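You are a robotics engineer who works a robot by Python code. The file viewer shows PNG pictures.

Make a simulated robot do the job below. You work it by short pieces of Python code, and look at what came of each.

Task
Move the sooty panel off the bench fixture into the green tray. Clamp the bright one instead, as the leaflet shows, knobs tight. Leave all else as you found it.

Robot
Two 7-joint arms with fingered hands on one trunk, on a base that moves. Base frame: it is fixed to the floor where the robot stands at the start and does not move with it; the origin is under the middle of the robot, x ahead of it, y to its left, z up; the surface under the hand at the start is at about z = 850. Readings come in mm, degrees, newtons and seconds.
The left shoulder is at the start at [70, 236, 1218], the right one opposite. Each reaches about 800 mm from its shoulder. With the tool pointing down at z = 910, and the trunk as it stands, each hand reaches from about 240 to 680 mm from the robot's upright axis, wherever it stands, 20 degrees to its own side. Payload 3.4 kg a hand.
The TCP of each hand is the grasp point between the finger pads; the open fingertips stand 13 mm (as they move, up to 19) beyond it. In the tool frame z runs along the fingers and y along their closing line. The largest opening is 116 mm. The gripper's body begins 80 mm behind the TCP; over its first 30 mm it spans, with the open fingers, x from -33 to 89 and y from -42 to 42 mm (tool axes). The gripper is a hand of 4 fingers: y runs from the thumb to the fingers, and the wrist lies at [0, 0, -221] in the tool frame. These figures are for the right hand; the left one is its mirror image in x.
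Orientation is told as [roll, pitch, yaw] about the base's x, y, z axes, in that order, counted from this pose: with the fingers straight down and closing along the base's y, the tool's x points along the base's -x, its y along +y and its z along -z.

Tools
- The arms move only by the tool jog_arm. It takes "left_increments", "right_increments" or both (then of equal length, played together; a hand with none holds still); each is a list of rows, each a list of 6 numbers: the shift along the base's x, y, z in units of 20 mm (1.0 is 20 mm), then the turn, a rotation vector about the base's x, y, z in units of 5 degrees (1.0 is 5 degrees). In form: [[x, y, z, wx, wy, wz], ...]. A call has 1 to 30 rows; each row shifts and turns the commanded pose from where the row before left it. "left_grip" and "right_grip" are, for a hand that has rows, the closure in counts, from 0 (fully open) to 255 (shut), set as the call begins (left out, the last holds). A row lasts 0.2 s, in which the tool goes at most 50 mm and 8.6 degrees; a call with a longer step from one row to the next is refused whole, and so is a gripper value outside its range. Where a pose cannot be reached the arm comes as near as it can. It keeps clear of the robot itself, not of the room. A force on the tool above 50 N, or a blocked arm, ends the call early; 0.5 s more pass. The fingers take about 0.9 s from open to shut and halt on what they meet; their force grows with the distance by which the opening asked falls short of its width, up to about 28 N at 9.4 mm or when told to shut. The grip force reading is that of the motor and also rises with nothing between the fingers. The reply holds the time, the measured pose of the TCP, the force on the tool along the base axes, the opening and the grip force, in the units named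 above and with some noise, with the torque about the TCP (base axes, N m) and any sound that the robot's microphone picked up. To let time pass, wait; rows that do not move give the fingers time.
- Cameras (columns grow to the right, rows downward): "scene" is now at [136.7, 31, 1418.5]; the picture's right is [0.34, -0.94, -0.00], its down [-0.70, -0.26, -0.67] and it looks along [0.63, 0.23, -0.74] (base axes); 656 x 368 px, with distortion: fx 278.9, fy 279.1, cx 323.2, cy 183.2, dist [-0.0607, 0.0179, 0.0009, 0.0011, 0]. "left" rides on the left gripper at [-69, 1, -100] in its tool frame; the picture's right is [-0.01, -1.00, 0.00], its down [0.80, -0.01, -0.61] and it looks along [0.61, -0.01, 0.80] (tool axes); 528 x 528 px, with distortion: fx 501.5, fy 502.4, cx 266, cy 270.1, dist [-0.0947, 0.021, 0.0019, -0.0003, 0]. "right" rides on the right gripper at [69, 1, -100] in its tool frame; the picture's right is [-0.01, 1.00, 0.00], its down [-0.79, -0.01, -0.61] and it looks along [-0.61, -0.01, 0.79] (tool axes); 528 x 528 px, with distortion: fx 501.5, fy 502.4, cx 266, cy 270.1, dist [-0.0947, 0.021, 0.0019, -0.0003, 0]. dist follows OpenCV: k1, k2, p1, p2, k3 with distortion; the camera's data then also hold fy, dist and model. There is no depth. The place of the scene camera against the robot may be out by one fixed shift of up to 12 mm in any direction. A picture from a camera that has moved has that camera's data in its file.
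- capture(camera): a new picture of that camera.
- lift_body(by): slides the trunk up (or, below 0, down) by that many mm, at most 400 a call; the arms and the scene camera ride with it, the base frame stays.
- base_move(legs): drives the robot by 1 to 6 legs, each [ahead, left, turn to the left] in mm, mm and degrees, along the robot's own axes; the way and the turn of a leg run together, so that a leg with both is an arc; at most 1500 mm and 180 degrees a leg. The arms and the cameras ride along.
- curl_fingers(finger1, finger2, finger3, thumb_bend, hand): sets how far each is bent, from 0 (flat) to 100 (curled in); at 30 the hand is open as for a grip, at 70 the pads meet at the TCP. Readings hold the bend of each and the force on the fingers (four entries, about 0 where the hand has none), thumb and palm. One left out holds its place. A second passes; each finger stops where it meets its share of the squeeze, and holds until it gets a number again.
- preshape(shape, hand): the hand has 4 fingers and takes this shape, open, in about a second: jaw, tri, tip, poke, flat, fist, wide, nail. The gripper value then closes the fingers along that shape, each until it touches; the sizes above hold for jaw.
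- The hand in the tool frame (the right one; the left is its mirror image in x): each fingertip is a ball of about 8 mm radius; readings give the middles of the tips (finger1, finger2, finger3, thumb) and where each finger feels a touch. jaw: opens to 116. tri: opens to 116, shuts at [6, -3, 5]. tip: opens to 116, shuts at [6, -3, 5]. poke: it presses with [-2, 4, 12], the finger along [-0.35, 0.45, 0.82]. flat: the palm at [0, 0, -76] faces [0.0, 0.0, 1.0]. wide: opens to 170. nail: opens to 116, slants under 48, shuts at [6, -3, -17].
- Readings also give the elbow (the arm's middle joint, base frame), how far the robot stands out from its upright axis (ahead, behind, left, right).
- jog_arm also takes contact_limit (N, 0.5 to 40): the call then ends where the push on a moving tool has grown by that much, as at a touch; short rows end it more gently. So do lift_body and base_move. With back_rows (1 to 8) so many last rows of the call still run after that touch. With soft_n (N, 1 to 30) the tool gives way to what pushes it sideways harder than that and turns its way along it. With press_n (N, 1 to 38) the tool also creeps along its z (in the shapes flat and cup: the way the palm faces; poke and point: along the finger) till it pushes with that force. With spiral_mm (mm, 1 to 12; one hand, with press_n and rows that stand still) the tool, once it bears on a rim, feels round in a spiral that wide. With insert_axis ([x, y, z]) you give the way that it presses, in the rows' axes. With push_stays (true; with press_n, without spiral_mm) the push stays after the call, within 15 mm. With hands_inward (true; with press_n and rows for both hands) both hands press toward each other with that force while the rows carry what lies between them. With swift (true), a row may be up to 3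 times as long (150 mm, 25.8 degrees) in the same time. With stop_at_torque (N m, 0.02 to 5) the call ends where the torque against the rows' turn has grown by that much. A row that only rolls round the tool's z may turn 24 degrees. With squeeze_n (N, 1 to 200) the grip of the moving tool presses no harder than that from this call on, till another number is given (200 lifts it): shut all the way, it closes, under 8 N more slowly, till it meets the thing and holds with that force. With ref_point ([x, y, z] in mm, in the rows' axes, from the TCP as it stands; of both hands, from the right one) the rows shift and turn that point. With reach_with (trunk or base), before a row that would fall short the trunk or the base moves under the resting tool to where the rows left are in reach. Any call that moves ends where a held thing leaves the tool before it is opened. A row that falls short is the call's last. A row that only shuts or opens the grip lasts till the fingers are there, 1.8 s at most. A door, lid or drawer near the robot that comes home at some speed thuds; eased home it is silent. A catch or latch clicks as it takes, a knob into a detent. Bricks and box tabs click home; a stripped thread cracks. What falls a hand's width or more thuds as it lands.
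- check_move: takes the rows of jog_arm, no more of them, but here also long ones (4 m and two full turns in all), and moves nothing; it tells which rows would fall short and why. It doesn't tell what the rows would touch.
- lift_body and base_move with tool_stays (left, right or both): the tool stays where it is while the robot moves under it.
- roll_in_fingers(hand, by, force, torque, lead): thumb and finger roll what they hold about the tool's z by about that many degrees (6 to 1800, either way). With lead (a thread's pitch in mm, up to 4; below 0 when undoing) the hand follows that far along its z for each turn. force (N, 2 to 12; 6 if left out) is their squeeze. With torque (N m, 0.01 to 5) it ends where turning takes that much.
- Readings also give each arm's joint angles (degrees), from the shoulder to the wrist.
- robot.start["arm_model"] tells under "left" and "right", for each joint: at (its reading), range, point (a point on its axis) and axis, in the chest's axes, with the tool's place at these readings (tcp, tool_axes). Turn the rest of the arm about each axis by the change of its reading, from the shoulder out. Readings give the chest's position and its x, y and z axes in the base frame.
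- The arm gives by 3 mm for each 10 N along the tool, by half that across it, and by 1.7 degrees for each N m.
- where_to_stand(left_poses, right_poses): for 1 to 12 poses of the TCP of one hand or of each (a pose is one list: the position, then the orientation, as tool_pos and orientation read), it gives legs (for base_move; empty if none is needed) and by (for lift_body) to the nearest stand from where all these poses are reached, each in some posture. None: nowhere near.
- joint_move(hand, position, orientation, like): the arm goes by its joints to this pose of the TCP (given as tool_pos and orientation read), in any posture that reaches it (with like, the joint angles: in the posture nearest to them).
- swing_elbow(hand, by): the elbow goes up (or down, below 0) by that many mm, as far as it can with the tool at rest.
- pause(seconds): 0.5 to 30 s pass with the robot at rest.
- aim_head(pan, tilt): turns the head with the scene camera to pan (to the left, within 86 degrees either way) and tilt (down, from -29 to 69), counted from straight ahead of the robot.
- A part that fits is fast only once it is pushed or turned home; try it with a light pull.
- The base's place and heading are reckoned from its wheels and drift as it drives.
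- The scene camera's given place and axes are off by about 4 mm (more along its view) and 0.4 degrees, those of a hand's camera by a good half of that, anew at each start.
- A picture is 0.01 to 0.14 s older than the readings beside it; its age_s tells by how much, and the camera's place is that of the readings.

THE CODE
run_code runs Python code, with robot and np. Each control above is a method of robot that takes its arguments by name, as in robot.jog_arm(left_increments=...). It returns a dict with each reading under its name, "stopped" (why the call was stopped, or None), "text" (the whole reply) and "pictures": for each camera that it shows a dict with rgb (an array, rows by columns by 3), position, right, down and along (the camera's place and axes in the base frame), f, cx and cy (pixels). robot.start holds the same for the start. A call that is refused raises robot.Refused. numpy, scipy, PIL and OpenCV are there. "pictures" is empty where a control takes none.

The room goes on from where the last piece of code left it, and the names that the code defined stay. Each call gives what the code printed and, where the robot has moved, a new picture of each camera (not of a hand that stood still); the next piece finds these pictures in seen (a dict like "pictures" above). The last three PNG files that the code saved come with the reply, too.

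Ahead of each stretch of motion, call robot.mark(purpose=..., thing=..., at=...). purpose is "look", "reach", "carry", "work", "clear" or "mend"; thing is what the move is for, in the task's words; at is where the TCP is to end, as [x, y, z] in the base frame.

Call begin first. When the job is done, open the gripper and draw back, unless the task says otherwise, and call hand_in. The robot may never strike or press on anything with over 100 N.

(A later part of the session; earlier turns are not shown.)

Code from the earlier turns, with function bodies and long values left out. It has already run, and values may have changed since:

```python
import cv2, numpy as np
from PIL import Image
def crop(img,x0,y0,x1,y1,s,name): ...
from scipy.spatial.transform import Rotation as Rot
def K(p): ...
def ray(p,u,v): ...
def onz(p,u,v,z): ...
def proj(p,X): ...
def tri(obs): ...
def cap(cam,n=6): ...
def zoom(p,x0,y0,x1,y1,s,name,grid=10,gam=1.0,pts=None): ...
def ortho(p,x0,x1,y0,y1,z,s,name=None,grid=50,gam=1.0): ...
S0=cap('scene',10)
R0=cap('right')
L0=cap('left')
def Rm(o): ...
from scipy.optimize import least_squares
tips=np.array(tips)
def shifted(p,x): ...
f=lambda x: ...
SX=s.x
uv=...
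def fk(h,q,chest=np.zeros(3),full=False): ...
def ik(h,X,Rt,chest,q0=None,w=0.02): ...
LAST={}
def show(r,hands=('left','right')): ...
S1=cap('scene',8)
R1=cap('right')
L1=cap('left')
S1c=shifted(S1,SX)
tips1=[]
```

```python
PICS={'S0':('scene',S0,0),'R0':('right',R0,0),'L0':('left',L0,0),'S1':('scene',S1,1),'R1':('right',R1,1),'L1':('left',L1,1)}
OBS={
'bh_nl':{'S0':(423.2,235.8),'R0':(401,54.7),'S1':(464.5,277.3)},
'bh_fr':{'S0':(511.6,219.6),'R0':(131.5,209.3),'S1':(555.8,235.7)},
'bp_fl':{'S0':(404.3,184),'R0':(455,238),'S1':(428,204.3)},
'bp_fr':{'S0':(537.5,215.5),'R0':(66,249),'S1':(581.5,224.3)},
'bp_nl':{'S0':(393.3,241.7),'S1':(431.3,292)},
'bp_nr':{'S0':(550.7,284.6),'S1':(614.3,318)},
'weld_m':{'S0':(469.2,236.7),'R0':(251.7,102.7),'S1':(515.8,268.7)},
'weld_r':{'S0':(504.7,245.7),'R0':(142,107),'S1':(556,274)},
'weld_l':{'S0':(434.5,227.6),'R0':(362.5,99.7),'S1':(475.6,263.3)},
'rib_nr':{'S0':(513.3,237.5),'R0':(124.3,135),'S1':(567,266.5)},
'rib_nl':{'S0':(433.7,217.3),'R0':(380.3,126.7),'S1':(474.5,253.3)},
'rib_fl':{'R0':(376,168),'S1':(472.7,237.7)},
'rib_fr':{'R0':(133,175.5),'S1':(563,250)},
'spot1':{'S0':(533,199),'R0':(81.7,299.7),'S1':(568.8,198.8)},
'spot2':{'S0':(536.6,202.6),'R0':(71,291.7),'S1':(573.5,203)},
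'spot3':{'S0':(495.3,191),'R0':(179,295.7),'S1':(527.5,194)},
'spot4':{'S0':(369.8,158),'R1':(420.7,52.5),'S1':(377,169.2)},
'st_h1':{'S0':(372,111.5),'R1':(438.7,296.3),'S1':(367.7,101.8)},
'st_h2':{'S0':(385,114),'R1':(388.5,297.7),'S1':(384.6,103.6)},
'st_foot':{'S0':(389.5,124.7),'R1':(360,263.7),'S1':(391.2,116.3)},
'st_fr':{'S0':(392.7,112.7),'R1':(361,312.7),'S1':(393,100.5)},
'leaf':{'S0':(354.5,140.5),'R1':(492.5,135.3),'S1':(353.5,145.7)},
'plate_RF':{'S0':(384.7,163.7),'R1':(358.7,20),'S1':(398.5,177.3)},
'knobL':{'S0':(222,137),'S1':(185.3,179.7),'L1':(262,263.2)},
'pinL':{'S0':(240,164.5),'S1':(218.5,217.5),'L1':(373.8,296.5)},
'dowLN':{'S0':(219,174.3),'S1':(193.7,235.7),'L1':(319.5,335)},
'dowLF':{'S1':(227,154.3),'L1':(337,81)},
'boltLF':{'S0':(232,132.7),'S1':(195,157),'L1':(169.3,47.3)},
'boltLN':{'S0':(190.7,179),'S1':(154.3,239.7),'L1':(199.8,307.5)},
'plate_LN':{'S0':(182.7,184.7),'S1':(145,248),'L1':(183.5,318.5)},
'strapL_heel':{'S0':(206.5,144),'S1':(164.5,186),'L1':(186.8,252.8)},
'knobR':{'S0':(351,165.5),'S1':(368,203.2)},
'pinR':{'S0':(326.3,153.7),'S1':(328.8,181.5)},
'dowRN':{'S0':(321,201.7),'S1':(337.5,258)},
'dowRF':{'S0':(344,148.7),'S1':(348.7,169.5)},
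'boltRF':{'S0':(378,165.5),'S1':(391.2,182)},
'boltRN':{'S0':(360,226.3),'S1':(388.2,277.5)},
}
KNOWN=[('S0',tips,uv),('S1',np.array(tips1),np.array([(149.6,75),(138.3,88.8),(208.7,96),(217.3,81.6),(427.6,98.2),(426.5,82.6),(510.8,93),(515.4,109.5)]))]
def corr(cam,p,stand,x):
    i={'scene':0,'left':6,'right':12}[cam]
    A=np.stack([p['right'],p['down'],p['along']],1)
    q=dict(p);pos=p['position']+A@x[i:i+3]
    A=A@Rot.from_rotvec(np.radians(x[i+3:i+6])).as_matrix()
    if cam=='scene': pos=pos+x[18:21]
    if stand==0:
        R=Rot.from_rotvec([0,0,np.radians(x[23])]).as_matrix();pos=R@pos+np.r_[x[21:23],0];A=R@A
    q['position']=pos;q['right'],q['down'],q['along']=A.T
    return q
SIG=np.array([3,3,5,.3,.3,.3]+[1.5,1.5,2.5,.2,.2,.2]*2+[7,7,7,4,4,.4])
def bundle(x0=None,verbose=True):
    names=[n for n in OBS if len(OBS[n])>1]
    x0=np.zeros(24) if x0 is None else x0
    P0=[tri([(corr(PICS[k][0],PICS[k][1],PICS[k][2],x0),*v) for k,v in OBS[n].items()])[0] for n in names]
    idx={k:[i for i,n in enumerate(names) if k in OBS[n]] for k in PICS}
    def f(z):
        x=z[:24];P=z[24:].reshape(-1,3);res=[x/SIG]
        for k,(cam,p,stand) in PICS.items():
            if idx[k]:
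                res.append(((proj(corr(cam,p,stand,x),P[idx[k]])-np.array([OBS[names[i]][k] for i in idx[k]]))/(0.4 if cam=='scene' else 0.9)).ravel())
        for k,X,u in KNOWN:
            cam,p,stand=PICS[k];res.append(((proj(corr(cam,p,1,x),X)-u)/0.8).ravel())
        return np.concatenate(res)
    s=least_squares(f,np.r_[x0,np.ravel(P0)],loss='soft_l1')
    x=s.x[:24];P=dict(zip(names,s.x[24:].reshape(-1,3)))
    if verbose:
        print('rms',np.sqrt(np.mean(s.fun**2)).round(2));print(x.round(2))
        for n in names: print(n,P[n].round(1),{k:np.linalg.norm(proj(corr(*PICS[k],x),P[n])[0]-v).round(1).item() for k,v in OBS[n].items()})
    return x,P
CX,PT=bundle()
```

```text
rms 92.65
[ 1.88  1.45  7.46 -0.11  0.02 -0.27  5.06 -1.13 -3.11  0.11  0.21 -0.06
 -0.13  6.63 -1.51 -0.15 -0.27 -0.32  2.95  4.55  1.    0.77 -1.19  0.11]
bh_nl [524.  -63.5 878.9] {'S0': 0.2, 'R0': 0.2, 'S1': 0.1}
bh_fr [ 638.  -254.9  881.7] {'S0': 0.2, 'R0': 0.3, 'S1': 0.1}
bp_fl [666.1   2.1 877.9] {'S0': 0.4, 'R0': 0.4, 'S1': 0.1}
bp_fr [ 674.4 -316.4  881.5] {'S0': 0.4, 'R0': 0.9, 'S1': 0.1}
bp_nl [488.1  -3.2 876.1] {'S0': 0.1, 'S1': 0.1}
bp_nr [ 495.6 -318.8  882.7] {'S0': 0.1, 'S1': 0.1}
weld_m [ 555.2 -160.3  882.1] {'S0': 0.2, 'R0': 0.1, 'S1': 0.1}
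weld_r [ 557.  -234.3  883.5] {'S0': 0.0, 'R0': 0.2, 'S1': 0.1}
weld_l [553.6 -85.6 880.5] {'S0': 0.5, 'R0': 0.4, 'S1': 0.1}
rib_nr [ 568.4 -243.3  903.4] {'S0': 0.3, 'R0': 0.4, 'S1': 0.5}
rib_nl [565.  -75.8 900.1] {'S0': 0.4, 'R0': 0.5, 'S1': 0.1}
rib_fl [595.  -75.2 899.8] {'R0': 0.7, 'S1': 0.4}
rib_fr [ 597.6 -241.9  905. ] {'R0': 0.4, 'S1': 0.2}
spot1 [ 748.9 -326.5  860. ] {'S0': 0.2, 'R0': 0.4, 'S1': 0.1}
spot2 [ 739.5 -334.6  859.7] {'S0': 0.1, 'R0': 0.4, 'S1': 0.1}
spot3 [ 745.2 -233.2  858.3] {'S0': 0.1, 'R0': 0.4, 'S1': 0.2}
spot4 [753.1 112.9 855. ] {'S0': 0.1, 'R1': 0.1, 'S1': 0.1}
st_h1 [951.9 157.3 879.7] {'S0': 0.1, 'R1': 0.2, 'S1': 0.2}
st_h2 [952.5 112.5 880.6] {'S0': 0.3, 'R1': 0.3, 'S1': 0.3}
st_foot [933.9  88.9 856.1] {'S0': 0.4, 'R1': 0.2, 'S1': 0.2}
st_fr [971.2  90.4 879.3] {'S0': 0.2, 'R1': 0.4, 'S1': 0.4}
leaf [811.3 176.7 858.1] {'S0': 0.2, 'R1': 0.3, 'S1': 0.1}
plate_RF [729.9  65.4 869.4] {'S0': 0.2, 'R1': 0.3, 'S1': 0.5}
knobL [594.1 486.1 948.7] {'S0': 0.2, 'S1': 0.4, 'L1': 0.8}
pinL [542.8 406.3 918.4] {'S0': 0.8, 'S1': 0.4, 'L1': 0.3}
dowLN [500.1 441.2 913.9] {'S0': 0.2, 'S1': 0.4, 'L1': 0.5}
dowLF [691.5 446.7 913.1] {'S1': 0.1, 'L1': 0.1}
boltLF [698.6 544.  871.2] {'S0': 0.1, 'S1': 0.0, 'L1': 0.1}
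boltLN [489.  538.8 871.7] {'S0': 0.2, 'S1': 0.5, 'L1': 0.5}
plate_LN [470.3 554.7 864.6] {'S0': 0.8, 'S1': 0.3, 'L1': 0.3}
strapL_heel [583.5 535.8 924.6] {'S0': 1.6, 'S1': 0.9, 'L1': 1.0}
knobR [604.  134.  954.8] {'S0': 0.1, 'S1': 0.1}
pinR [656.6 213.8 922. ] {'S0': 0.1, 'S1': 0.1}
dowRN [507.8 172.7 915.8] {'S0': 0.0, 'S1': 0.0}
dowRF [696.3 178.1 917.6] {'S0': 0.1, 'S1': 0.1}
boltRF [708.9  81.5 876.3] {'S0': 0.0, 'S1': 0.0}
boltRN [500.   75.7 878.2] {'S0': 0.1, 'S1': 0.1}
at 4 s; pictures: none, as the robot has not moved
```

```python
KNOWN[0]=('S0',tips,np.array([(212.5,121.5),(201,133),(262,147.3),(271.5,135.7),(474.5,177),(474,161),(564.5,181.5),(569.5,199.5)]))
LEVEL=[['spot1','spot2','spot3','spot4','st_foot'],['boltLF','boltLN','boltRF','boltRN'],['dowLN','dowLF','dowRN','dowRF'],['knobL','knobR'],['pinL','pinR'],['plate_RF','plate_LN'],['bh_nl','bh_fr','bp_fl','bp_fr','bp_nl','bp_nr'],['rib_nr','rib_nl','rib_fl','rib_fr']]
def bundle(x0=None,verbose=True):
    names=[n for n in OBS if len(OBS[n])>1]
    x0=np.zeros(24) if x0 is None else x0
    P0=[tri([(corr(PICS[k][0],PICS[k][1],PICS[k][2],x0),*v) for k,v in OBS[n].items()])[0] for n in names]
    idx={k:[i for i,n in enumerate(names) if k in OBS[n]] for k in PICS}
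    lv=[[names.index(n) for n in g if n in names] for g in LEVEL]
    def f(z):
        x=z[:24];P=z[24:].reshape(-1,3);res=[x/SIG]
        for k,(cam,p,stand) in PICS.items():
            if idx[k]:
                res.append(((proj(corr(cam,p,stand,x),P[idx[k]])-np.array([OBS[names[i]][k] for i in idx[k]]))/(0.4 if cam=='scene' else 0.9)).ravel())
        for k,X,u in KNOWN:
            cam,p,stand=PICS[k];res.append(((proj(corr(cam,p,1,x),X)-u)/0.8).ravel())
        for g in lv: res.append((P[g,2]-P[g,2].mean())/0.7)
        return np.concatenate(res)
    s=least_squares(f,np.r_[x0,np.ravel(P0)],loss='soft_l1')
    x=s.x[:24];P=dict(zip(names,s.x[24:].reshape(-1,3)))
    if verbose:
        print('rms',np.sqrt(np.mean(s.fun**2)).round(2));print(x.round(2))
        for n in names: print(n,P[n].round(1),{k:np.linalg.norm(proj(corr(*PICS[k],x),P[n])[0]-v).round(1).item() for k,v in OBS[n].items()})
    return x,P
np.set_printoptions(suppress=True,linewidth=160)
CX,PT=bundle()
```

```text
rms 0.5
[-0.02  0.93  3.42  0.1  -0.17  0.12  3.62 -0.46 -1.47  0.05  0.11 -0.03 -0.2   0.93  0.24 -0.11 -0.05  0.06  1.19  3.03 -7.21  0.71 -0.   -0.01]
bh_nl [520.9 -60.8 872.2] {'S0': 0.1, 'R0': 0.1, 'S1': 0.1}
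bh_fr [ 635.5 -254.4  872.2] {'S0': 0.1, 'R0': 0.1, 'S1': 0.0}
bp_fl [663.6   4.3 872.1] {'S0': 0.5, 'R0': 0.8, 'S1': 0.1}
bp_fr [ 671.5 -316.2  872.1] {'S0': 0.4, 'R0': 0.9, 'S1': 0.1}
bp_nl [484.4   0.2 871.9] {'S0': 0.4, 'S1': 0.3}
bp_nr [ 492.  -318.2  872.2] {'S0': 0.2, 'S1': 0.2}
weld_m [ 552.  -158.3  874.2] {'S0': 0.2, 'R0': 0.2, 'S1': 0.1}
weld_r [ 553.8 -233.2  874.4] {'S0': 0.1, 'R0': 0.2, 'S1': 0.1}
weld_l [550.5 -83.2 873.6] {'S0': 0.5, 'R0': 0.2, 'S1': 0.2}
rib_nr [ 565.4 -242.5  894. ] {'S0': 0.3, 'R0': 0.5, 'S1': 0.6}
rib_nl [561.8 -73.5 893.9] {'S0': 0.1, 'R0': 0.4, 'S1': 0.1}
rib_fl [592.  -72.9 893.9] {'R0': 0.6, 'S1': 0.3}
rib_fr [ 595.5 -242.1  894.2] {'R0': 0.6, 'S1': 0.4}
spot1 [ 746.2 -326.3  850.8] {'S0': 0.1, 'R0': 0.0, 'S1': 0.1}
spot2 [ 736.3 -334.1  850.8] {'S0': 0.1, 'R0': 0.3, 'S1': 0.2}
spot3 [ 742.  -232.   850.8] {'S0': 0.2, 'R0': 0.2, 'S1': 0.2}
spot4 [749.9 115.1 851. ] {'S0': 0.2, 'R1': 0.3, 'S1': 0.2}
st_h1 [947.7 158.2 877.2] {'S0': 0.1, 'R1': 0.2, 'S1': 0.1}
st_h2 [948.1 113.6 877.9] {'S0': 0.1, 'R1': 0.1, 'S1': 0.1}
st_foot [931.4  90.6 851. ] {'S0': 0.3, 'R1': 0.4, 'S1': 0.3}
st_fr [966.6  91.5 876.4] {'S0': 0.0, 'R1': 0.1, 'S1': 0.1}
leaf [807.8 178.4 855.4] {'S0': 0.2, 'R1': 0.1, 'S1': 0.1}
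plate_RF [726.4  67.6 865. ] {'S0': 0.1, 'R1': 0.3, 'S1': 0.3}
knobL [592.2 488.  948. ] {'S0': 0.2, 'S1': 0.5, 'L1': 0.9}
pinL [540.6 408.4 917.3] {'S0': 0.7, 'S1': 0.4, 'L1': 0.3}
dowLN [498.1 443.4 912.8] {'S0': 0.2, 'S1': 0.4, 'L1': 0.6}
dowLF [689.6 448.5 912.3] {'S1': 0.1, 'L1': 0.1}
boltLF [697.  545.7 871.3] {'S0': 0.1, 'S1': 0.0, 'L1': 0.1}
boltLN [487.5 541.2 871.4] {'S0': 0.0, 'S1': 0.4, 'L1': 0.7}
plate_LN [469.  556.9 864.9] {'S0': 0.8, 'S1': 0.2, 'L1': 0.2}
strapL_heel [581.8 537.8 924.2] {'S0': 1.6, 'S1': 0.9, 'L1': 1.0}
knobR [602.8 136.1 948.2] {'S0': 0.3, 'S1': 0.1}
pinR [655.1 216.1 917.4] {'S0': 0.1, 'S1': 0.1}
dowRN [504.9 175.4 912.4] {'S0': 0.2, 'S1': 0.1}
dowRF [694.8 180.2 912.5] {'S0': 0.1, 'S1': 0.1}
boltRF [706.5  83.7 871.4] {'S0': 0.1, 'S1': 0.1}
boltRN [497.7  78.6 871.4] {'S0': 0.1, 'S1': 0.1}
at 4 s; pictures: none, as the robot has not moved
```

```python
def C(k): return corr(*PICS[k],CX)
def cc(cam,p): return corr(cam,p,1,CX)
a=ortho(C('L1'),562,622,458,518,948,8,grid=10,gam=.7)
b=ortho(C('S1'),573,633,106,166,948,8,grid=10,gam=.7)
Image.fromarray(np.hstack([a,b])).save('a.png')
a=ortho(C('R1'),740,1030,-350,200,877,1.6,grid=20);b=ortho(C('R0'),740,1030,-350,200,877,1.6,grid=20);c=ortho(C('S1'),740,1030,-350,200,877,1.6,grid=20)
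Image.fromarray(np.vstack([a,b,c])).save('b.png')
ortho(C('L1'),470,720,380,570,921,5,'c.png',grid=10,gam=.7)
def lobes(p,c,z,r0=15,r1=23):
    th=np.radians(np.arange(0,360,2));rs=np.arange(r0,r1,.25)
    T,Rr=np.meshgrid(th,rs);P=np.stack([c[0]+Rr*np.cos(T),c[1]+Rr*np.sin(T),np.full(T.shape,z)],-1)
    u=proj(p,P.reshape(-1,3)).astype(np.float32)
    return cv2.remap(p['rgb'],u[:,0].reshape(T.shape),u[:,1].reshape(T.shape),cv2.INTER_LINEAR).astype(float),th,rs
```

```text
at 4 s; pictures: a.png, b.png, c.png
```

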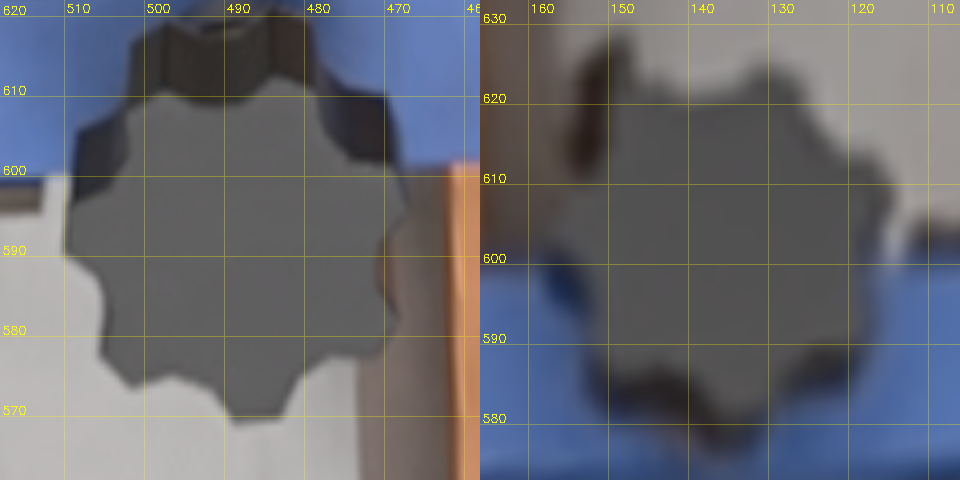

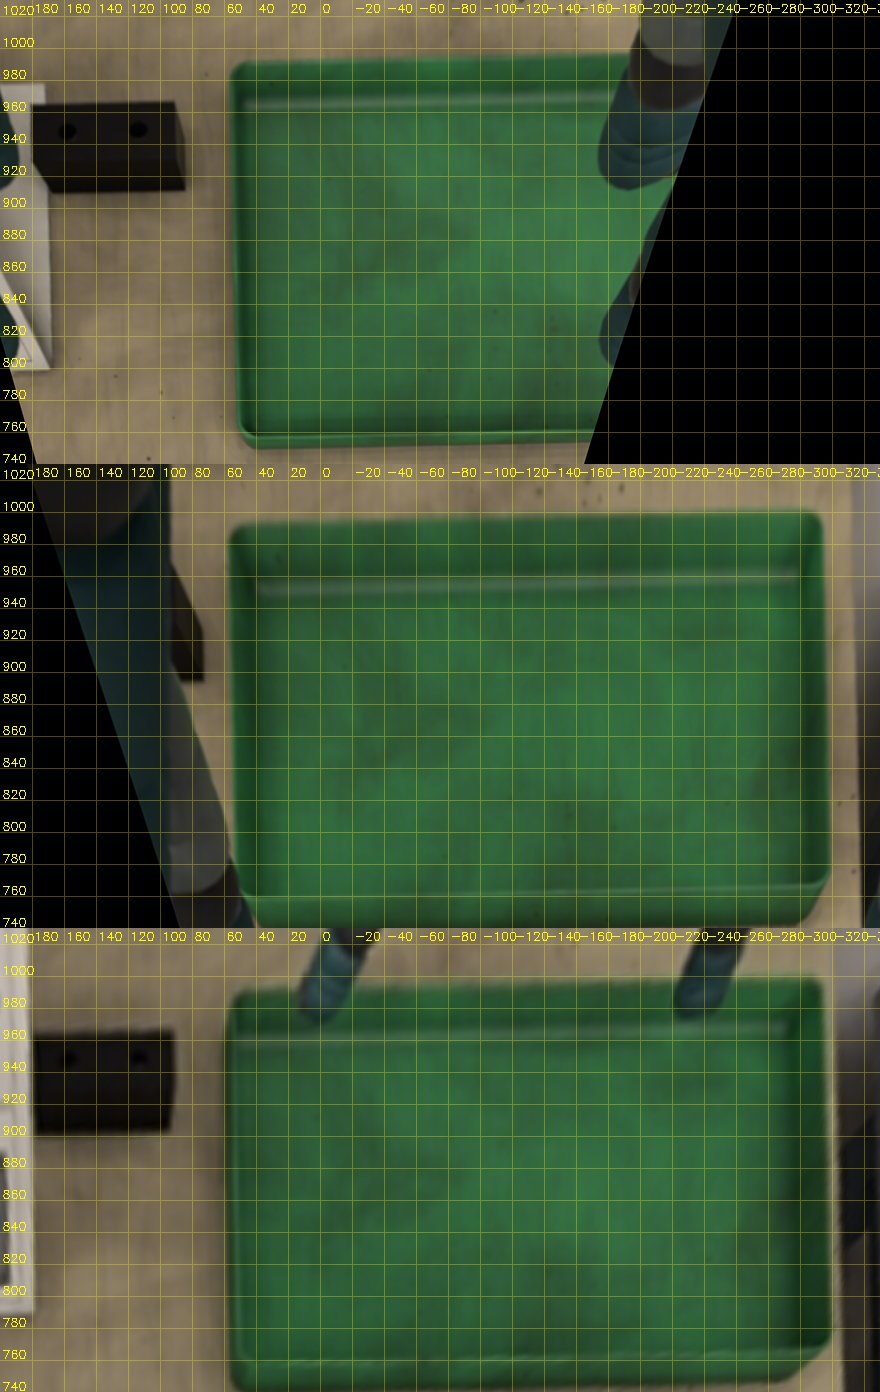

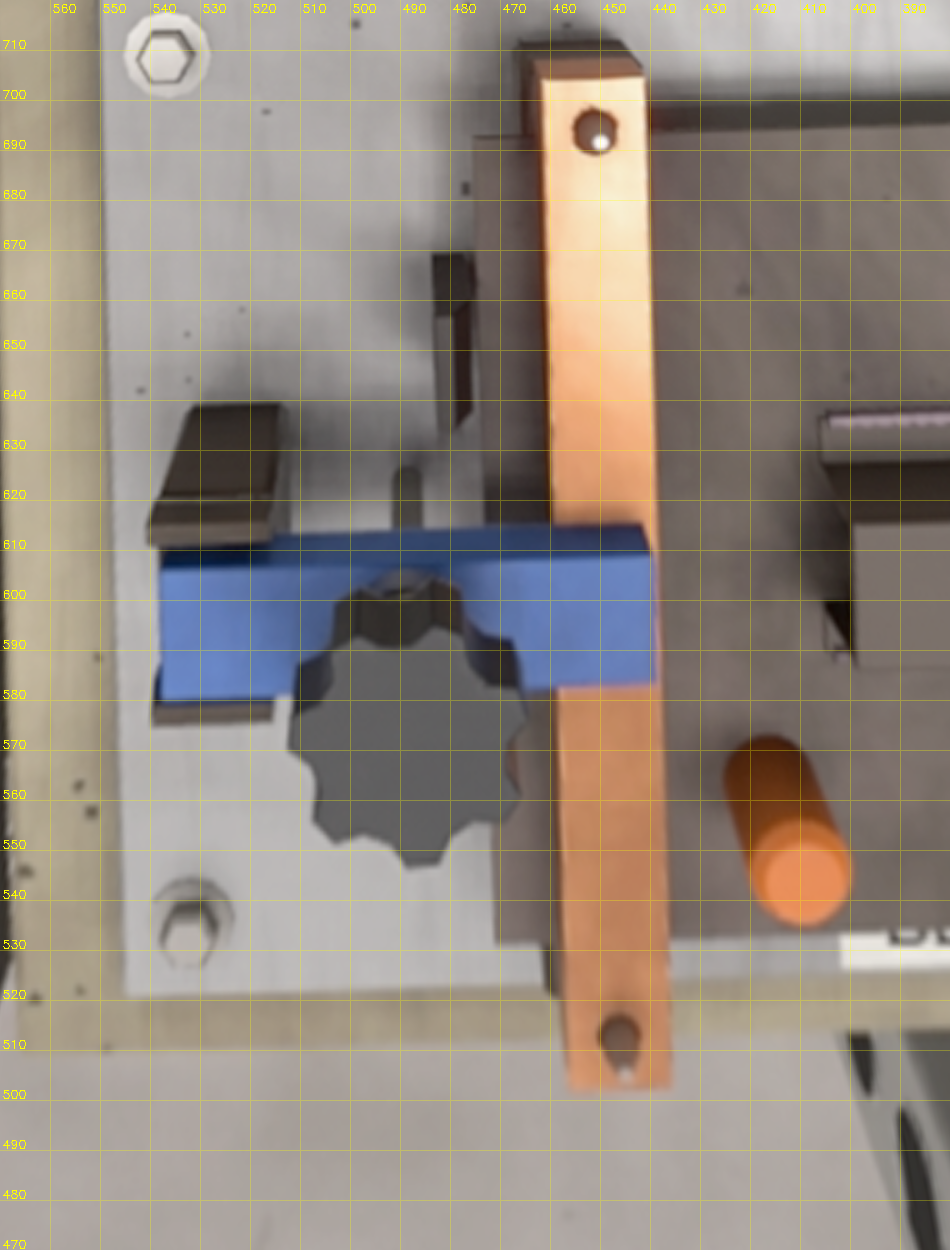

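```python
CMD={}
def sync(h):
    p=np.array(LAST[h+'_tool_pos'],float);o=np.array(LAST[h+'_orientation'],float)
    if h in CMD: o[2]+=360*round((CMD[h][5]-o[2])/360)
    CMD[h]=np.r_[p,o]
sync('left');sync('right')
def cnt(w): return int(round(np.clip(255*(1-w/116.),0,255)))
def Re(e): return Rot.from_euler('xyz',e,degrees=True)
def dense(start,wps,blend=25):
    W=[np.array(start,float)]+[np.array(w,float) for w in wps]
    wt=np.array([1,1,1,3.2,3.2,3.2])
    P=[W[0]]
    for i in range(1,len(W)-1):
        a,b,c=W[i-1:i+2];la=np.linalg.norm((b-a)[:3]);lc=np.linalg.norm((c-b)[:3])
        fa=min(.45,blend/max(la,1e-6));fc=min(.45,blend/max(lc,1e-6))
        p0=b+(a-b)*fa;p2=b+(c-b)*fc
        for t in np.linspace(0,1,12): P.append((1-t)**2*p0+2*t*(1-t)*b+t*t*p2)
    P.append(W[-1]);P=np.array(P)
    d=np.diff(P,axis=0)*wt
    s=np.r_[0,np.cumsum(np.maximum(np.linalg.norm(d[:,:3],axis=1),np.linalg.norm(d[:,3:],axis=1)))]
    return P,s
def profile(n,ramp=2):
    v=np.ones(n)
    for i in range(min(ramp,n//2)): v[i]=v[-1-i]=(i+1)/(ramp+1)
    return np.r_[0,np.cumsum(v)]/v.sum()
def torows(Q):
    return [list(np.r_[(b[:3]-a[:3])/20,np.degrees((Re(b[3:])*Re(a[3:]).inv()).as_rotvec())/5]) for a,b in zip(Q[:-1],Q[1:])]
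def plan(paths,step=26,blend=25,n=None,ramp=2):
    D={h:dense(CMD[h],w,blend) for h,w in paths.items()}
    L=max(s[-1] for P,s in D.values())
    if n is None:
        n=1
        while L*np.diff(profile(n,ramp)).max()>step: n+=1
    u=profile(n,ramp)
    return {h:np.stack([np.interp(u*s[-1],s+np.arange(len(s))*1e-9,P[:,j]) for j in range(6)],1) for h,(P,s) in D.items()}
def go(left=None,right=None,lw=None,rw=None,step=26,blend=25,n=None,ramp=2,hold=0,check=False,quiet=False,**kw):
    paths={h:w for h,w in (('left',left),('right',right)) if w is not None}
    Q=plan(paths,step,blend,n,ramp)
    rows={h:torows(q)+[[0.]*6]*hold for h,q in Q.items()}
    N=len(next(iter(rows.values())))
    if check:
        if N>30:
            Q=plan(paths,step,blend,30,ramp);rows={h:torows(q) for h,q in Q.items()}
        r=robot.check_move(**{h+'_increments':rows[h] for h in rows});print(N,'rows;',r['text']);return r
    nch=-(-N//30);sz=-(-N//nch)
    for i in range(0,N,sz):
        a={h+'_increments':rows[h][i:i+sz] for h in rows}
        if i==0:
            if lw is not None: a['left_grip']=cnt(lw)
            if rw is not None: a['right_grip']=cnt(rw)
        r=robot.jog_arm(**a,**kw)
        if r['stopped']: break
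    if quiet: LAST.update({k:v for k,v in r.items() if k not in('pictures','text')})
    if not quiet or r['stopped']: show(r,tuple(paths))
    for h in paths:
        CMD[h]=Q[h][-1].copy()
        if r['stopped'] or 'press_n' in kw or 'soft_n' in kw: sync(h)
    return r
def P6(x,y,z,yaw,roll=0,pitch=0): return np.array([x,y,z,roll,pitch,yaw],float)
def rel(h,dx=0,dy=0,dz=0,dyaw=0): return CMD[h]+np.array([dx,dy,dz,0,0,dyaw])
pl=[P6(591,488,1000,-109.9)];pr=[P6(602.5,135.7,1000,16.4)]
go(pl,pr,check=True)
robot.mark(purpose='reach',thing='knobs',at=[591,488,946])
r=go(pl,pr,lw=66,rw=66)
print(r['left_fingertips'],r['right_fingertips'])
```

```text
16 rows; every row is in reach
left fingertips at the last pose, as now bent (base frame): [[645.0, 447.0, 995.0], [658.0, 483.0, 995.0], [534.0, 528.0, 995.0], [521.0, 492.0, 995.0]]
right fingertips at the last pose, as now bent (base frame): [[565.0, 193.0, 995.0], [602.0, 204.0, 995.0], [639.0, 77.0, 995.0], [602.0, 66.0, 995.0]]
t 8.2 stopped: None
left pos [590.3, 487.4, 1000.2] ori [0.0, 0.1, -109.6] F [0.2, 1.1, -0.4] T [0.02, -0.03, 0.02] w 66.4 gf 0.1 ff [0.0, 0.1, 0.0, 0.0, 0.0, 0.1] q [59.9, 86.1, -58.9, 127.8, -91.1, 92.0, -158.7]
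right pos [602.9, 134.3, 999.3] ori [0.3, 0.0, 16.2] F [-0.6, -0.2, 0.6] T [0.0, -0.03, 0.01] w 65.9 gf 0.0 ff [0.0, 0.0, 0.0, 0.1, 0.0, 0.0] q [85.9, 24.9, -85.9, 112.2, -92.7, 93.2, 160.9]
  | left joints allow a turn about the tool's z of: [10.0, -330.0]
  | right joints allow a turn about the tool's z of: [10.0, -330.0]
[[-19.4, 42.1, 5.3], [19.0, 40.7, 4.7], [19.2, -41.0, 5.4], [-19.4, -40.8, 5.6]] [[19.5, 40.5, 5.1], [-18.6, 41.2, 4.9], [-18.7, -40.6, 5.1], [19.1, -41.3, 4.5]]
at 8 s; pictures: scene, right, left
```

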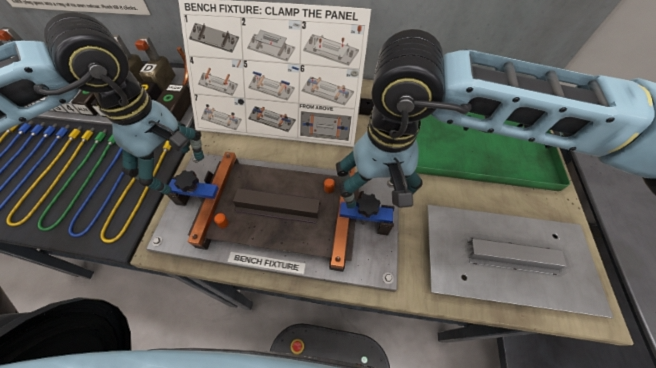

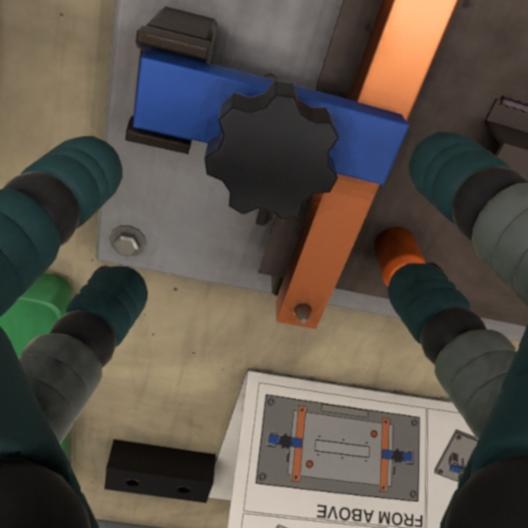

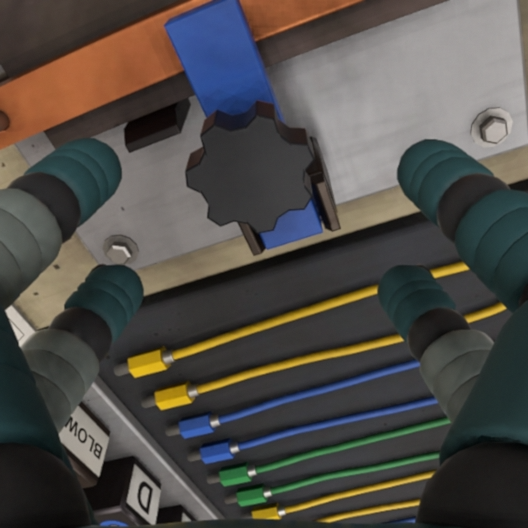

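```python
S2=cap('scene',8);R2=cap('right');L2=cap('left')
zoom(R2,80,0,440,340,3.5,'a.png',gam=.65)
zoom(L2,80,0,528,290,3,'b.png',gam=.65)
c=cv2.resize(R2['rgb'][360:528,230:480][::-1,::-1],None,fx=4,fy=4,interpolation=cv2.INTER_CUBIC)
a=ortho(cc('left',L2),561,621,458,518,948,8,grid=10,gam=.6)
b=ortho(cc('right',R2),573,633,106,166,948,8,grid=10,gam=.6)
Image.fromarray(np.vstack([np.hstack([a,b]),c[:,:960]])).save('c.png')
```

```text
at 8 s; pictures: a.png, b.png, c.png
```

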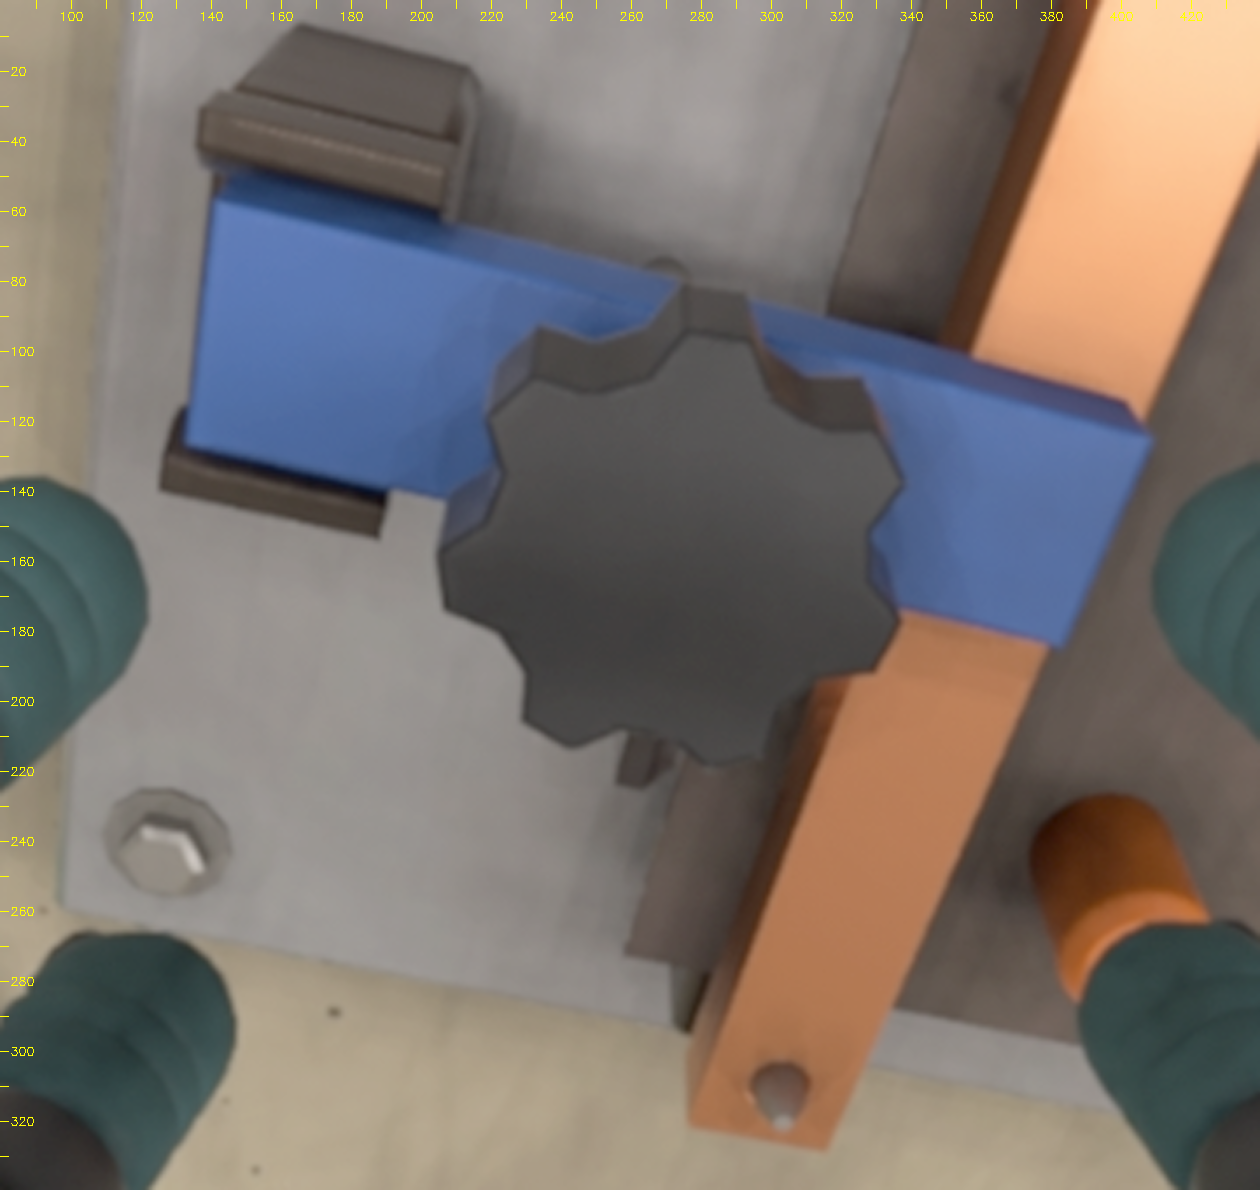

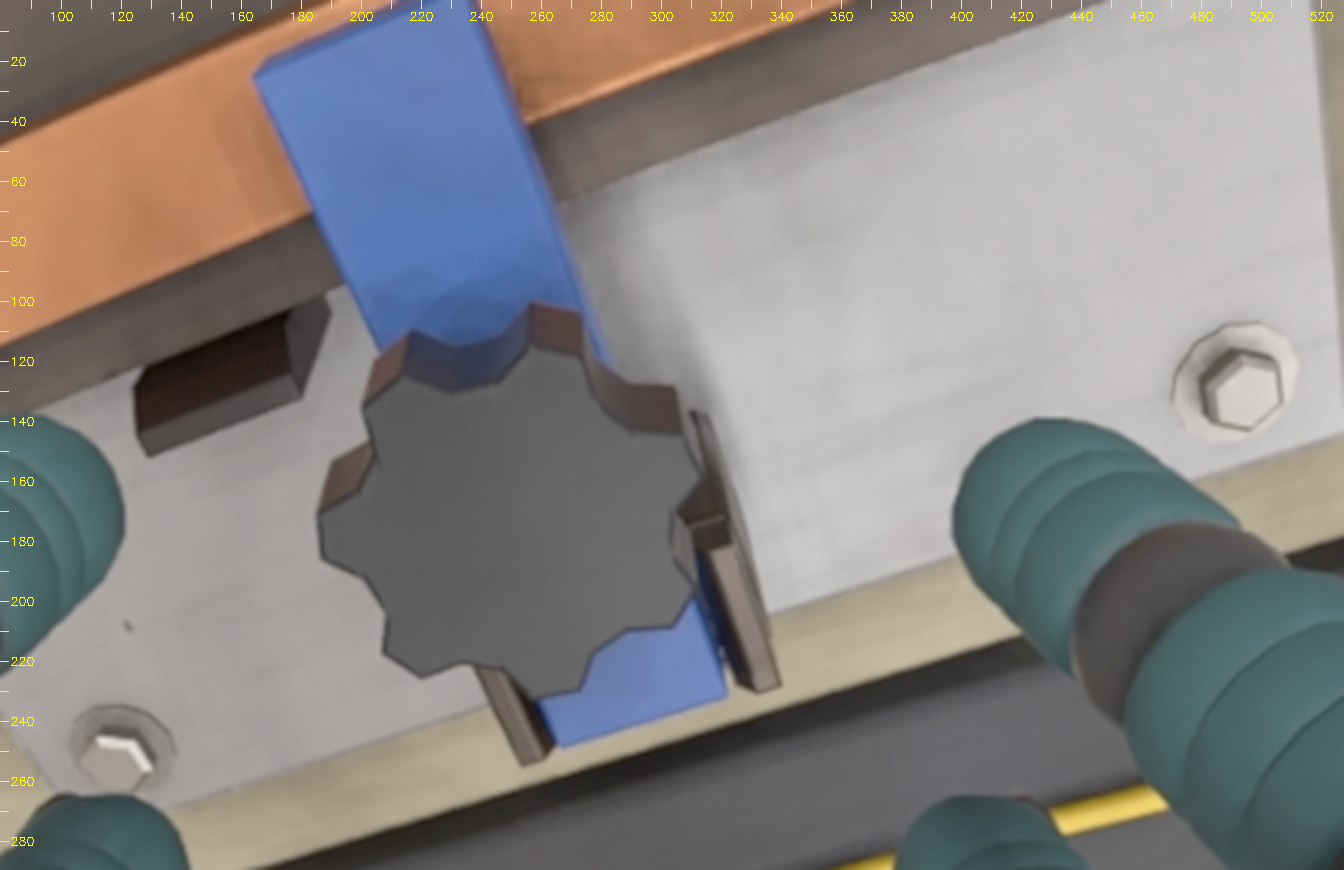

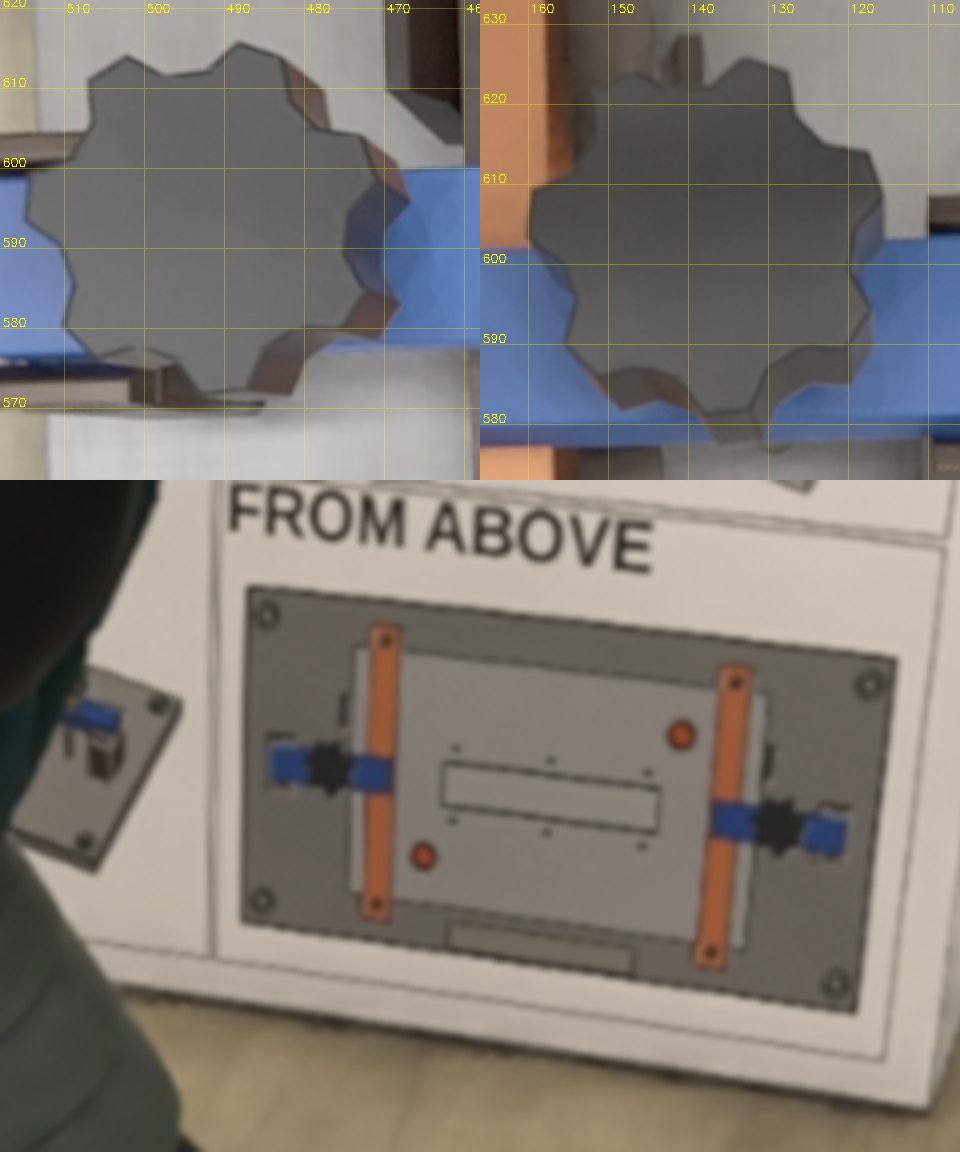

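```python
PICS.update({'R2':('right',R2,1),'L2':('left',L2,1)})
def cen(k,pts,z):
    p=C(k);X=np.array([onz(p,*u,z) for u in pts]);c=X.mean(0)
    ang=np.degrees(np.angle(np.mean(np.exp(7j*np.arctan2(*(X-c)[:,1::-1].T)))))/7
    print(k,'centre',c.round(1),'r',np.linalg.norm(X-c,axis=1).mean().round(1),'lobe phase',round(ang,1));return tuple(proj(p,c)[0])
kL2=[(256,114.5),(274,119.5),(306,144.5),(313.5,159),(311,196),(304.5,208.5),(272.5,229.5),(256,232),(220,225),(207,217),(186.5,186),(185,170),(200.5,135),(215,124.5)]
kR2=[(276,94),(294,98),(331,123),(337.5,138),(336.5,177),(329.5,191.5),(298,216),(281,219),(243,213.5),(229,205.5),(206.5,174),(204.5,157),(218.5,118),(232,107)]
kL1=[(239,241),(246.5,237),(270,234),(280,238),(295,249.5),(298,258),(295,276),(290.5,282.5),(271,292),(261,293),(241,287),(233.5,281.5),(226,265),(227.5,256)]
OBS['knobL']['L2']=cen('L2',kL2,948);OBS['knobL']['L1']=cen('L1',kL1,948);OBS['knobR']['R2']=cen('R2',kR2,948)
for n,u in {'boltRF':(126.5,245.5),'plate_RF':(97,258.5),'spot4':(175,289),'dowRF':(303.3,320.3),'st_h1':(184.5,489),'st_h2':(134,481.5),'leaf':(247.5,370)}.items(): OBS[n]['R2']=u
OBS['boltLN']['L2']=(494.3,130);OBS['boltLF']['L2']=(119,255.5);OBS['strapL_heel']={'L1':(186.8,252.8),'L2':(322,231.5)}
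OBS['strapL_heelF']={'L1':(183.7,218),'L2':(265.5,248.5)};OBS['strapL_toeF']={'L1':(340.8,216.3),'L2':(164,25),'S1':(216.7,184.3)}
OBS['guideL']={'L1':(272.7,142.5),'L2':(129,151.5)}
OBS['strapR_toeN']={'R2':(409,125),'S1':(339,213.3)};OBS['strapR_heelF']={'R2':(132.5,126.5),'S1':(392.8,207.7)}
LEVEL.append(['strapL_heel','strapL_heelF','strapL_toeF','strapR_toeN','strapR_heelF'])
CX,PT=bundle(CX)
cen('L2',kL2,PT['knobL'][2]);cen('R2',kR2,PT['knobR'][2])
for h,k,p in (('left','L2',L2),('right','R2',R2)):
    T=[np.array(LAST[h+'_tool_pos'])+Rm(LAST[h+'_orientation'])@np.array(t) for t in LAST[h+'_fingertips']]
    zoom(p,0,100,528,400,2,k+'.png',pts=proj(C(k),T))
```

```text
L2 centre [594.  492.6 948. ] r 22.1 lobe phase -19.2
L1 centre [591.2 488.2 948. ] r 21.9 lobe phase -18.7
R2 centre [603.9 137.7 948. ] r 22.5 lobe phase -19.4
rms 0.58
[-0.35  0.63  2.3   0.01 -0.21  0.2   2.22 -2.3  -1.7  -0.03  0.12  0.08 -1.18 -0.72  1.04 -0.22  0.04  0.26  2.14  2.9  -7.52  0.83 -0.26  0.01]
bh_nl [521.  -60.9 871.1] {'S0': 0.1, 'R0': 0.2, 'S1': 0.2}
bh_fr [ 635.2 -254.6  871.1] {'S0': 0.1, 'R0': 0.3, 'S1': 0.1}
bp_fl [664.    4.3 871. ] {'S0': 0.6, 'R0': 1.0, 'S1': 0.1}
bp_fr [ 671.1 -316.3  871. ] {'S0': 0.4, 'R0': 0.7, 'S1': 0.1}
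bp_nl [484.3   0.3 870.9] {'S0': 0.3, 'S1': 0.3}
bp_nr [ 491.5 -318.5  871.2] {'S0': 0.2, 'S1': 0.2}
weld_m [ 551.8 -158.5  873.2] {'S0': 0.2, 'R0': 0.2, 'S1': 0.1}
weld_r [ 553.3 -233.1  873.8] {'S0': 0.0, 'R0': 0.2, 'S1': 0.2}
weld_l [550.6 -83.3 872.4] {'S0': 0.5, 'R0': 0.3, 'S1': 0.2}
rib_nr [ 565.  -242.7  893. ] {'S0': 0.4, 'R0': 0.3, 'S1': 0.5}
rib_nl [561.9 -73.7 892.7] {'S0': 0.2, 'R0': 0.5, 'S1': 0.1}
rib_fl [592.1 -73.2 892.7] {'R0': 0.7, 'S1': 0.3}
rib_fr [ 595.1 -242.3  893.1] {'R0': 0.7, 'S1': 0.5}
spot1 [ 746.  -326.7  849.3] {'S0': 0.0, 'R0': 0.2, 'S1': 0.1}
spot2 [ 736.1 -334.5  849.3] {'S0': 0.1, 'R0': 0.4, 'S1': 0.2}
spot3 [ 742.1 -232.4  849.3] {'S0': 0.2, 'R0': 0.3, 'S1': 0.2}
spot4 [750.1 115.3 849.5] {'S0': 0.3, 'R1': 0.3, 'S1': 0.3, 'R2': 0.3}
st_h1 [949.  158.6 875.5] {'S0': 0.1, 'R1': 0.4, 'S1': 0.1, 'R2': 0.4}
st_h2 [950.6 114.2 874.8] {'S0': 0.1, 'R1': 0.5, 'S1': 0.4, 'R2': 1.0}
st_foot [932.   90.6 849.5] {'S0': 0.3, 'R1': 0.4, 'S1': 0.3}
st_fr [967.9  91.5 874.4] {'S0': 0.1, 'R1': 0.1, 'S1': 0.0}
leaf [808.5 178.8 853.8] {'S0': 0.2, 'R1': 0.1, 'S1': 0.2, 'R2': 0.2}
plate_RF [726.3  67.5 864.2] {'S0': 0.2, 'R1': 0.4, 'S1': 0.1, 'R2': 0.4}
knobL [594.2 489.6 948.8] {'S0': 0.8, 'S1': 1.2, 'L1': 0.7, 'L2': 1.4}
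pinL [541.3 409.6 916.3] {'S0': 0.7, 'S1': 0.4, 'L1': 0.2}
dowLN [498.7 444.8 911.8] {'S0': 0.2, 'S1': 0.3, 'L1': 0.5}
dowLF [690.7 449.7 911.4] {'S1': 0.2, 'L1': 0.2}
boltLF [697.9 547.4 870.1] {'S0': 0.2, 'S1': 0.1, 'L1': 0.9, 'L2': 1.0}
boltLN [488.  542.  870.1] {'S0': 0.3, 'S1': 1.1, 'L1': 0.4, 'L2': 2.0}
plate_LN [469.6 558.6 863.9] {'S0': 0.8, 'S1': 0.4, 'L1': 0.3}
strapL_heel [580.  539.2 918.1] {'L1': 0.6, 'L2': 0.4}
knobR [602.5 136.6 948.8] {'S0': 0.1, 'S1': 0.2, 'R2': 0.2}
pinR [655.6 216.7 916.4] {'S0': 0.1, 'S1': 0.0}
dowRN [505.1 175.9 911.5] {'S0': 0.2, 'S1': 0.1}
dowRF [698.1 181.2 911.7] {'S0': 0.7, 'S1': 1.2, 'R2': 2.2}
boltRF [707.7  83.9 870.1] {'S0': 0.2, 'S1': 0.3, 'R2': 0.5}
boltRN [497.8  78.9 870.2] {'S0': 0.2, 'S1': 0.1}
strapL_heelF [606.3 539.4 918.1] {'L1': 0.3, 'L2': 0.2}
strapL_toeF [608.4 440.  917.9] {'L1': 0.7, 'L2': 0.3, 'S1': 0.5}
guideL [649.4 483.7 899.6] {'L1': 0.2, 'L2': 0.1}
strapR_toeN [587.6 186.5 918.3] {'R2': 0.3, 'S1': 0.4}
strapR_heelF [616.3  86.2 918.1] {'R2': 0.3, 'S1': 0.5}
L2 centre [594.4 490.1 948.8] r 21.9 lobe phase -19.3
R2 centre [602.5 136.6 948.8] r 22.2 lobe phase -19.6
at 8 s; pictures: L2.png, R2.png
```

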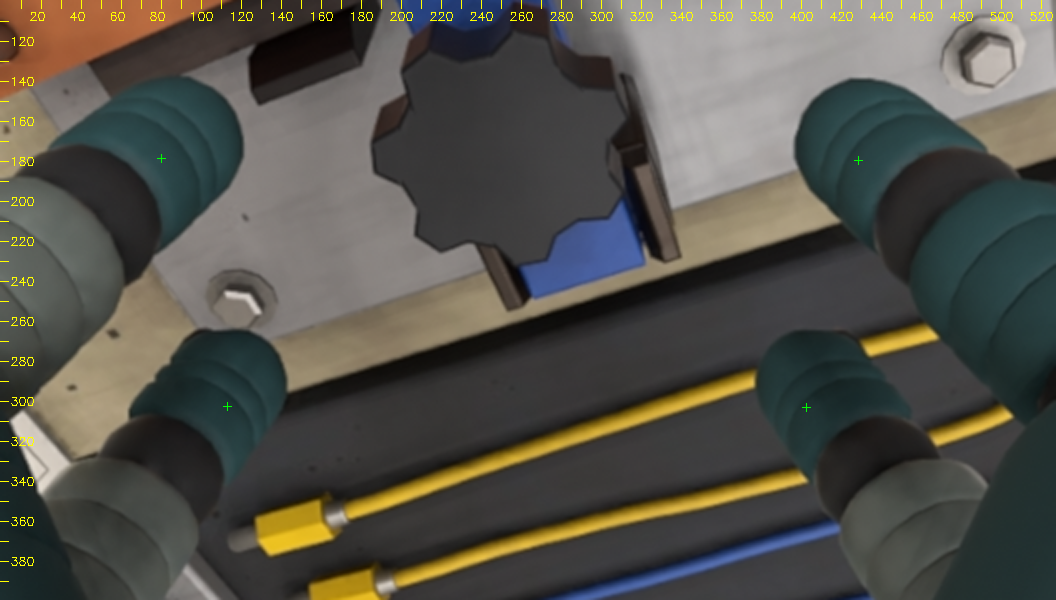

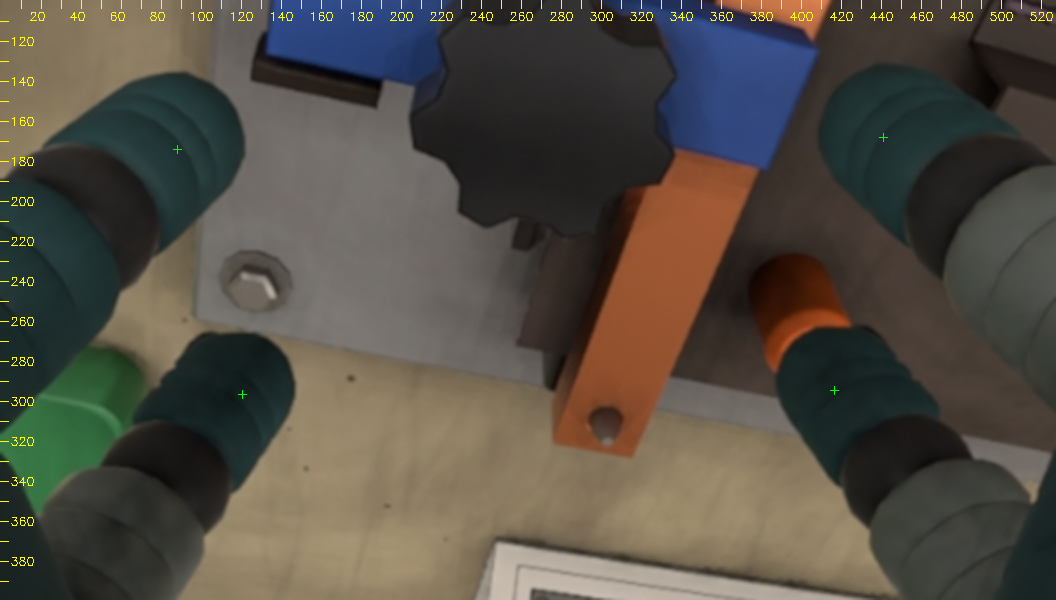

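```python
def meas(n=8,hands=('left','right'),setcmd=False,pr=True):
    rs=[robot.capture(camera='scene') for i in range(n)]
    out={}
    for h in hands:
        o=np.array([r[h+'_orientation'] for r in rs],float);o[:,2]+=360*np.round((CMD[h][5]-o[:,2])/360)
        d=dict(pose=np.r_[np.mean([r[h+'_tool_pos'] for r in rs],0),o.mean(0)],F=np.mean([r[h+'_contact_force'] for r in rs],0),T=np.mean([r[h+'_ft_torque'] for r in rs],0),tips=np.mean([r[h+'_fingertips'] for r in rs],0),w=np.mean([r[h+'_width'] for r in rs]),ff=np.mean([r[h+'_finger forces'] for r in rs],0))
        d['sd']=np.std([r[h+'_tool_pos'] for r in rs],0)
        out[h]=d
        if pr: print(h,'pose',d['pose'].round(1),'err',(d['pose']-CMD[h]).round(1),'F',d['F'].round(1),'T',d['T'].round(3),'w',d['w'].round(1),'ff',d['ff'].round(1),'\n   tips',d['tips'].round(1).tolist())
        if setcmd: CMD[h]=d['pose'].copy()
    return out
m=meas(setcmd=True);print(m['left']['sd'])
KL=np.array([594.0,489.7]);KR=np.array([602.7,136.8])
r=go([P6(*KL,975,-109.3),P6(*KL,947,-109.3)],[P6(*KR,975,19.3),P6(*KR,947,19.3)],lw=48,rw=48,step=14,blend=10)
m=meas()
r=go([CMD['left']],[CMD['right']],lw=0,rw=0,n=1)
m=meas()
print(r['text'])
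```

```text
Traceback (most recent call last):
  File "code19", line 13, in <module>
    m=meas(setcmd=True);print(m['left']['sd'])
  File "code19", line 6, in meas
    o=np.array([r[h+'_orientation'] for r in rs],float);o[:,2]+=360*np.round((CMD[h][5]-o[:,2])/360)
                ~^^^^^^^^^^^^^^^^^^
KeyError: 'left_orientation'
at 8 s; pictures: none, as the robot has not moved
```

```python
r=robot.capture(camera='left');print(r.keys(),r['text'])
ps=[robot.capture(camera='left')['pictures']['left'] for i in range(5)]
for p in ps: print(p['position'],p['along'],p['age_s'])
print(LAST['left_tool_pos'],LAST['left_orientation'])
print([x for x in dir(robot) if not x.startswith('_')])
```

```text
dict_keys(['stopped', 'text', 'taken', 'pictures']) taken
[ 567.4  420.4 1101.2] [ 0.1997  0.5737 -0.7943] 0.128
[ 567.4  420.4 1101.2] [ 0.1997  0.5737 -0.7943] 0.128
[ 567.4  420.4 1101.2] [ 0.1997  0.5737 -0.7943] 0.128
[ 567.4  420.4 1101.2] [ 0.1997  0.5737 -0.7943] 0.128
[ 567.4  420.4 1101.2] [ 0.1997  0.5737 -0.7943] 0.128
[590.3, 487.4, 1000.2] [0.0, 0.1, -109.6]
['Refused', 'start']
at 8 s; pictures: none, as the robot has not moved
```

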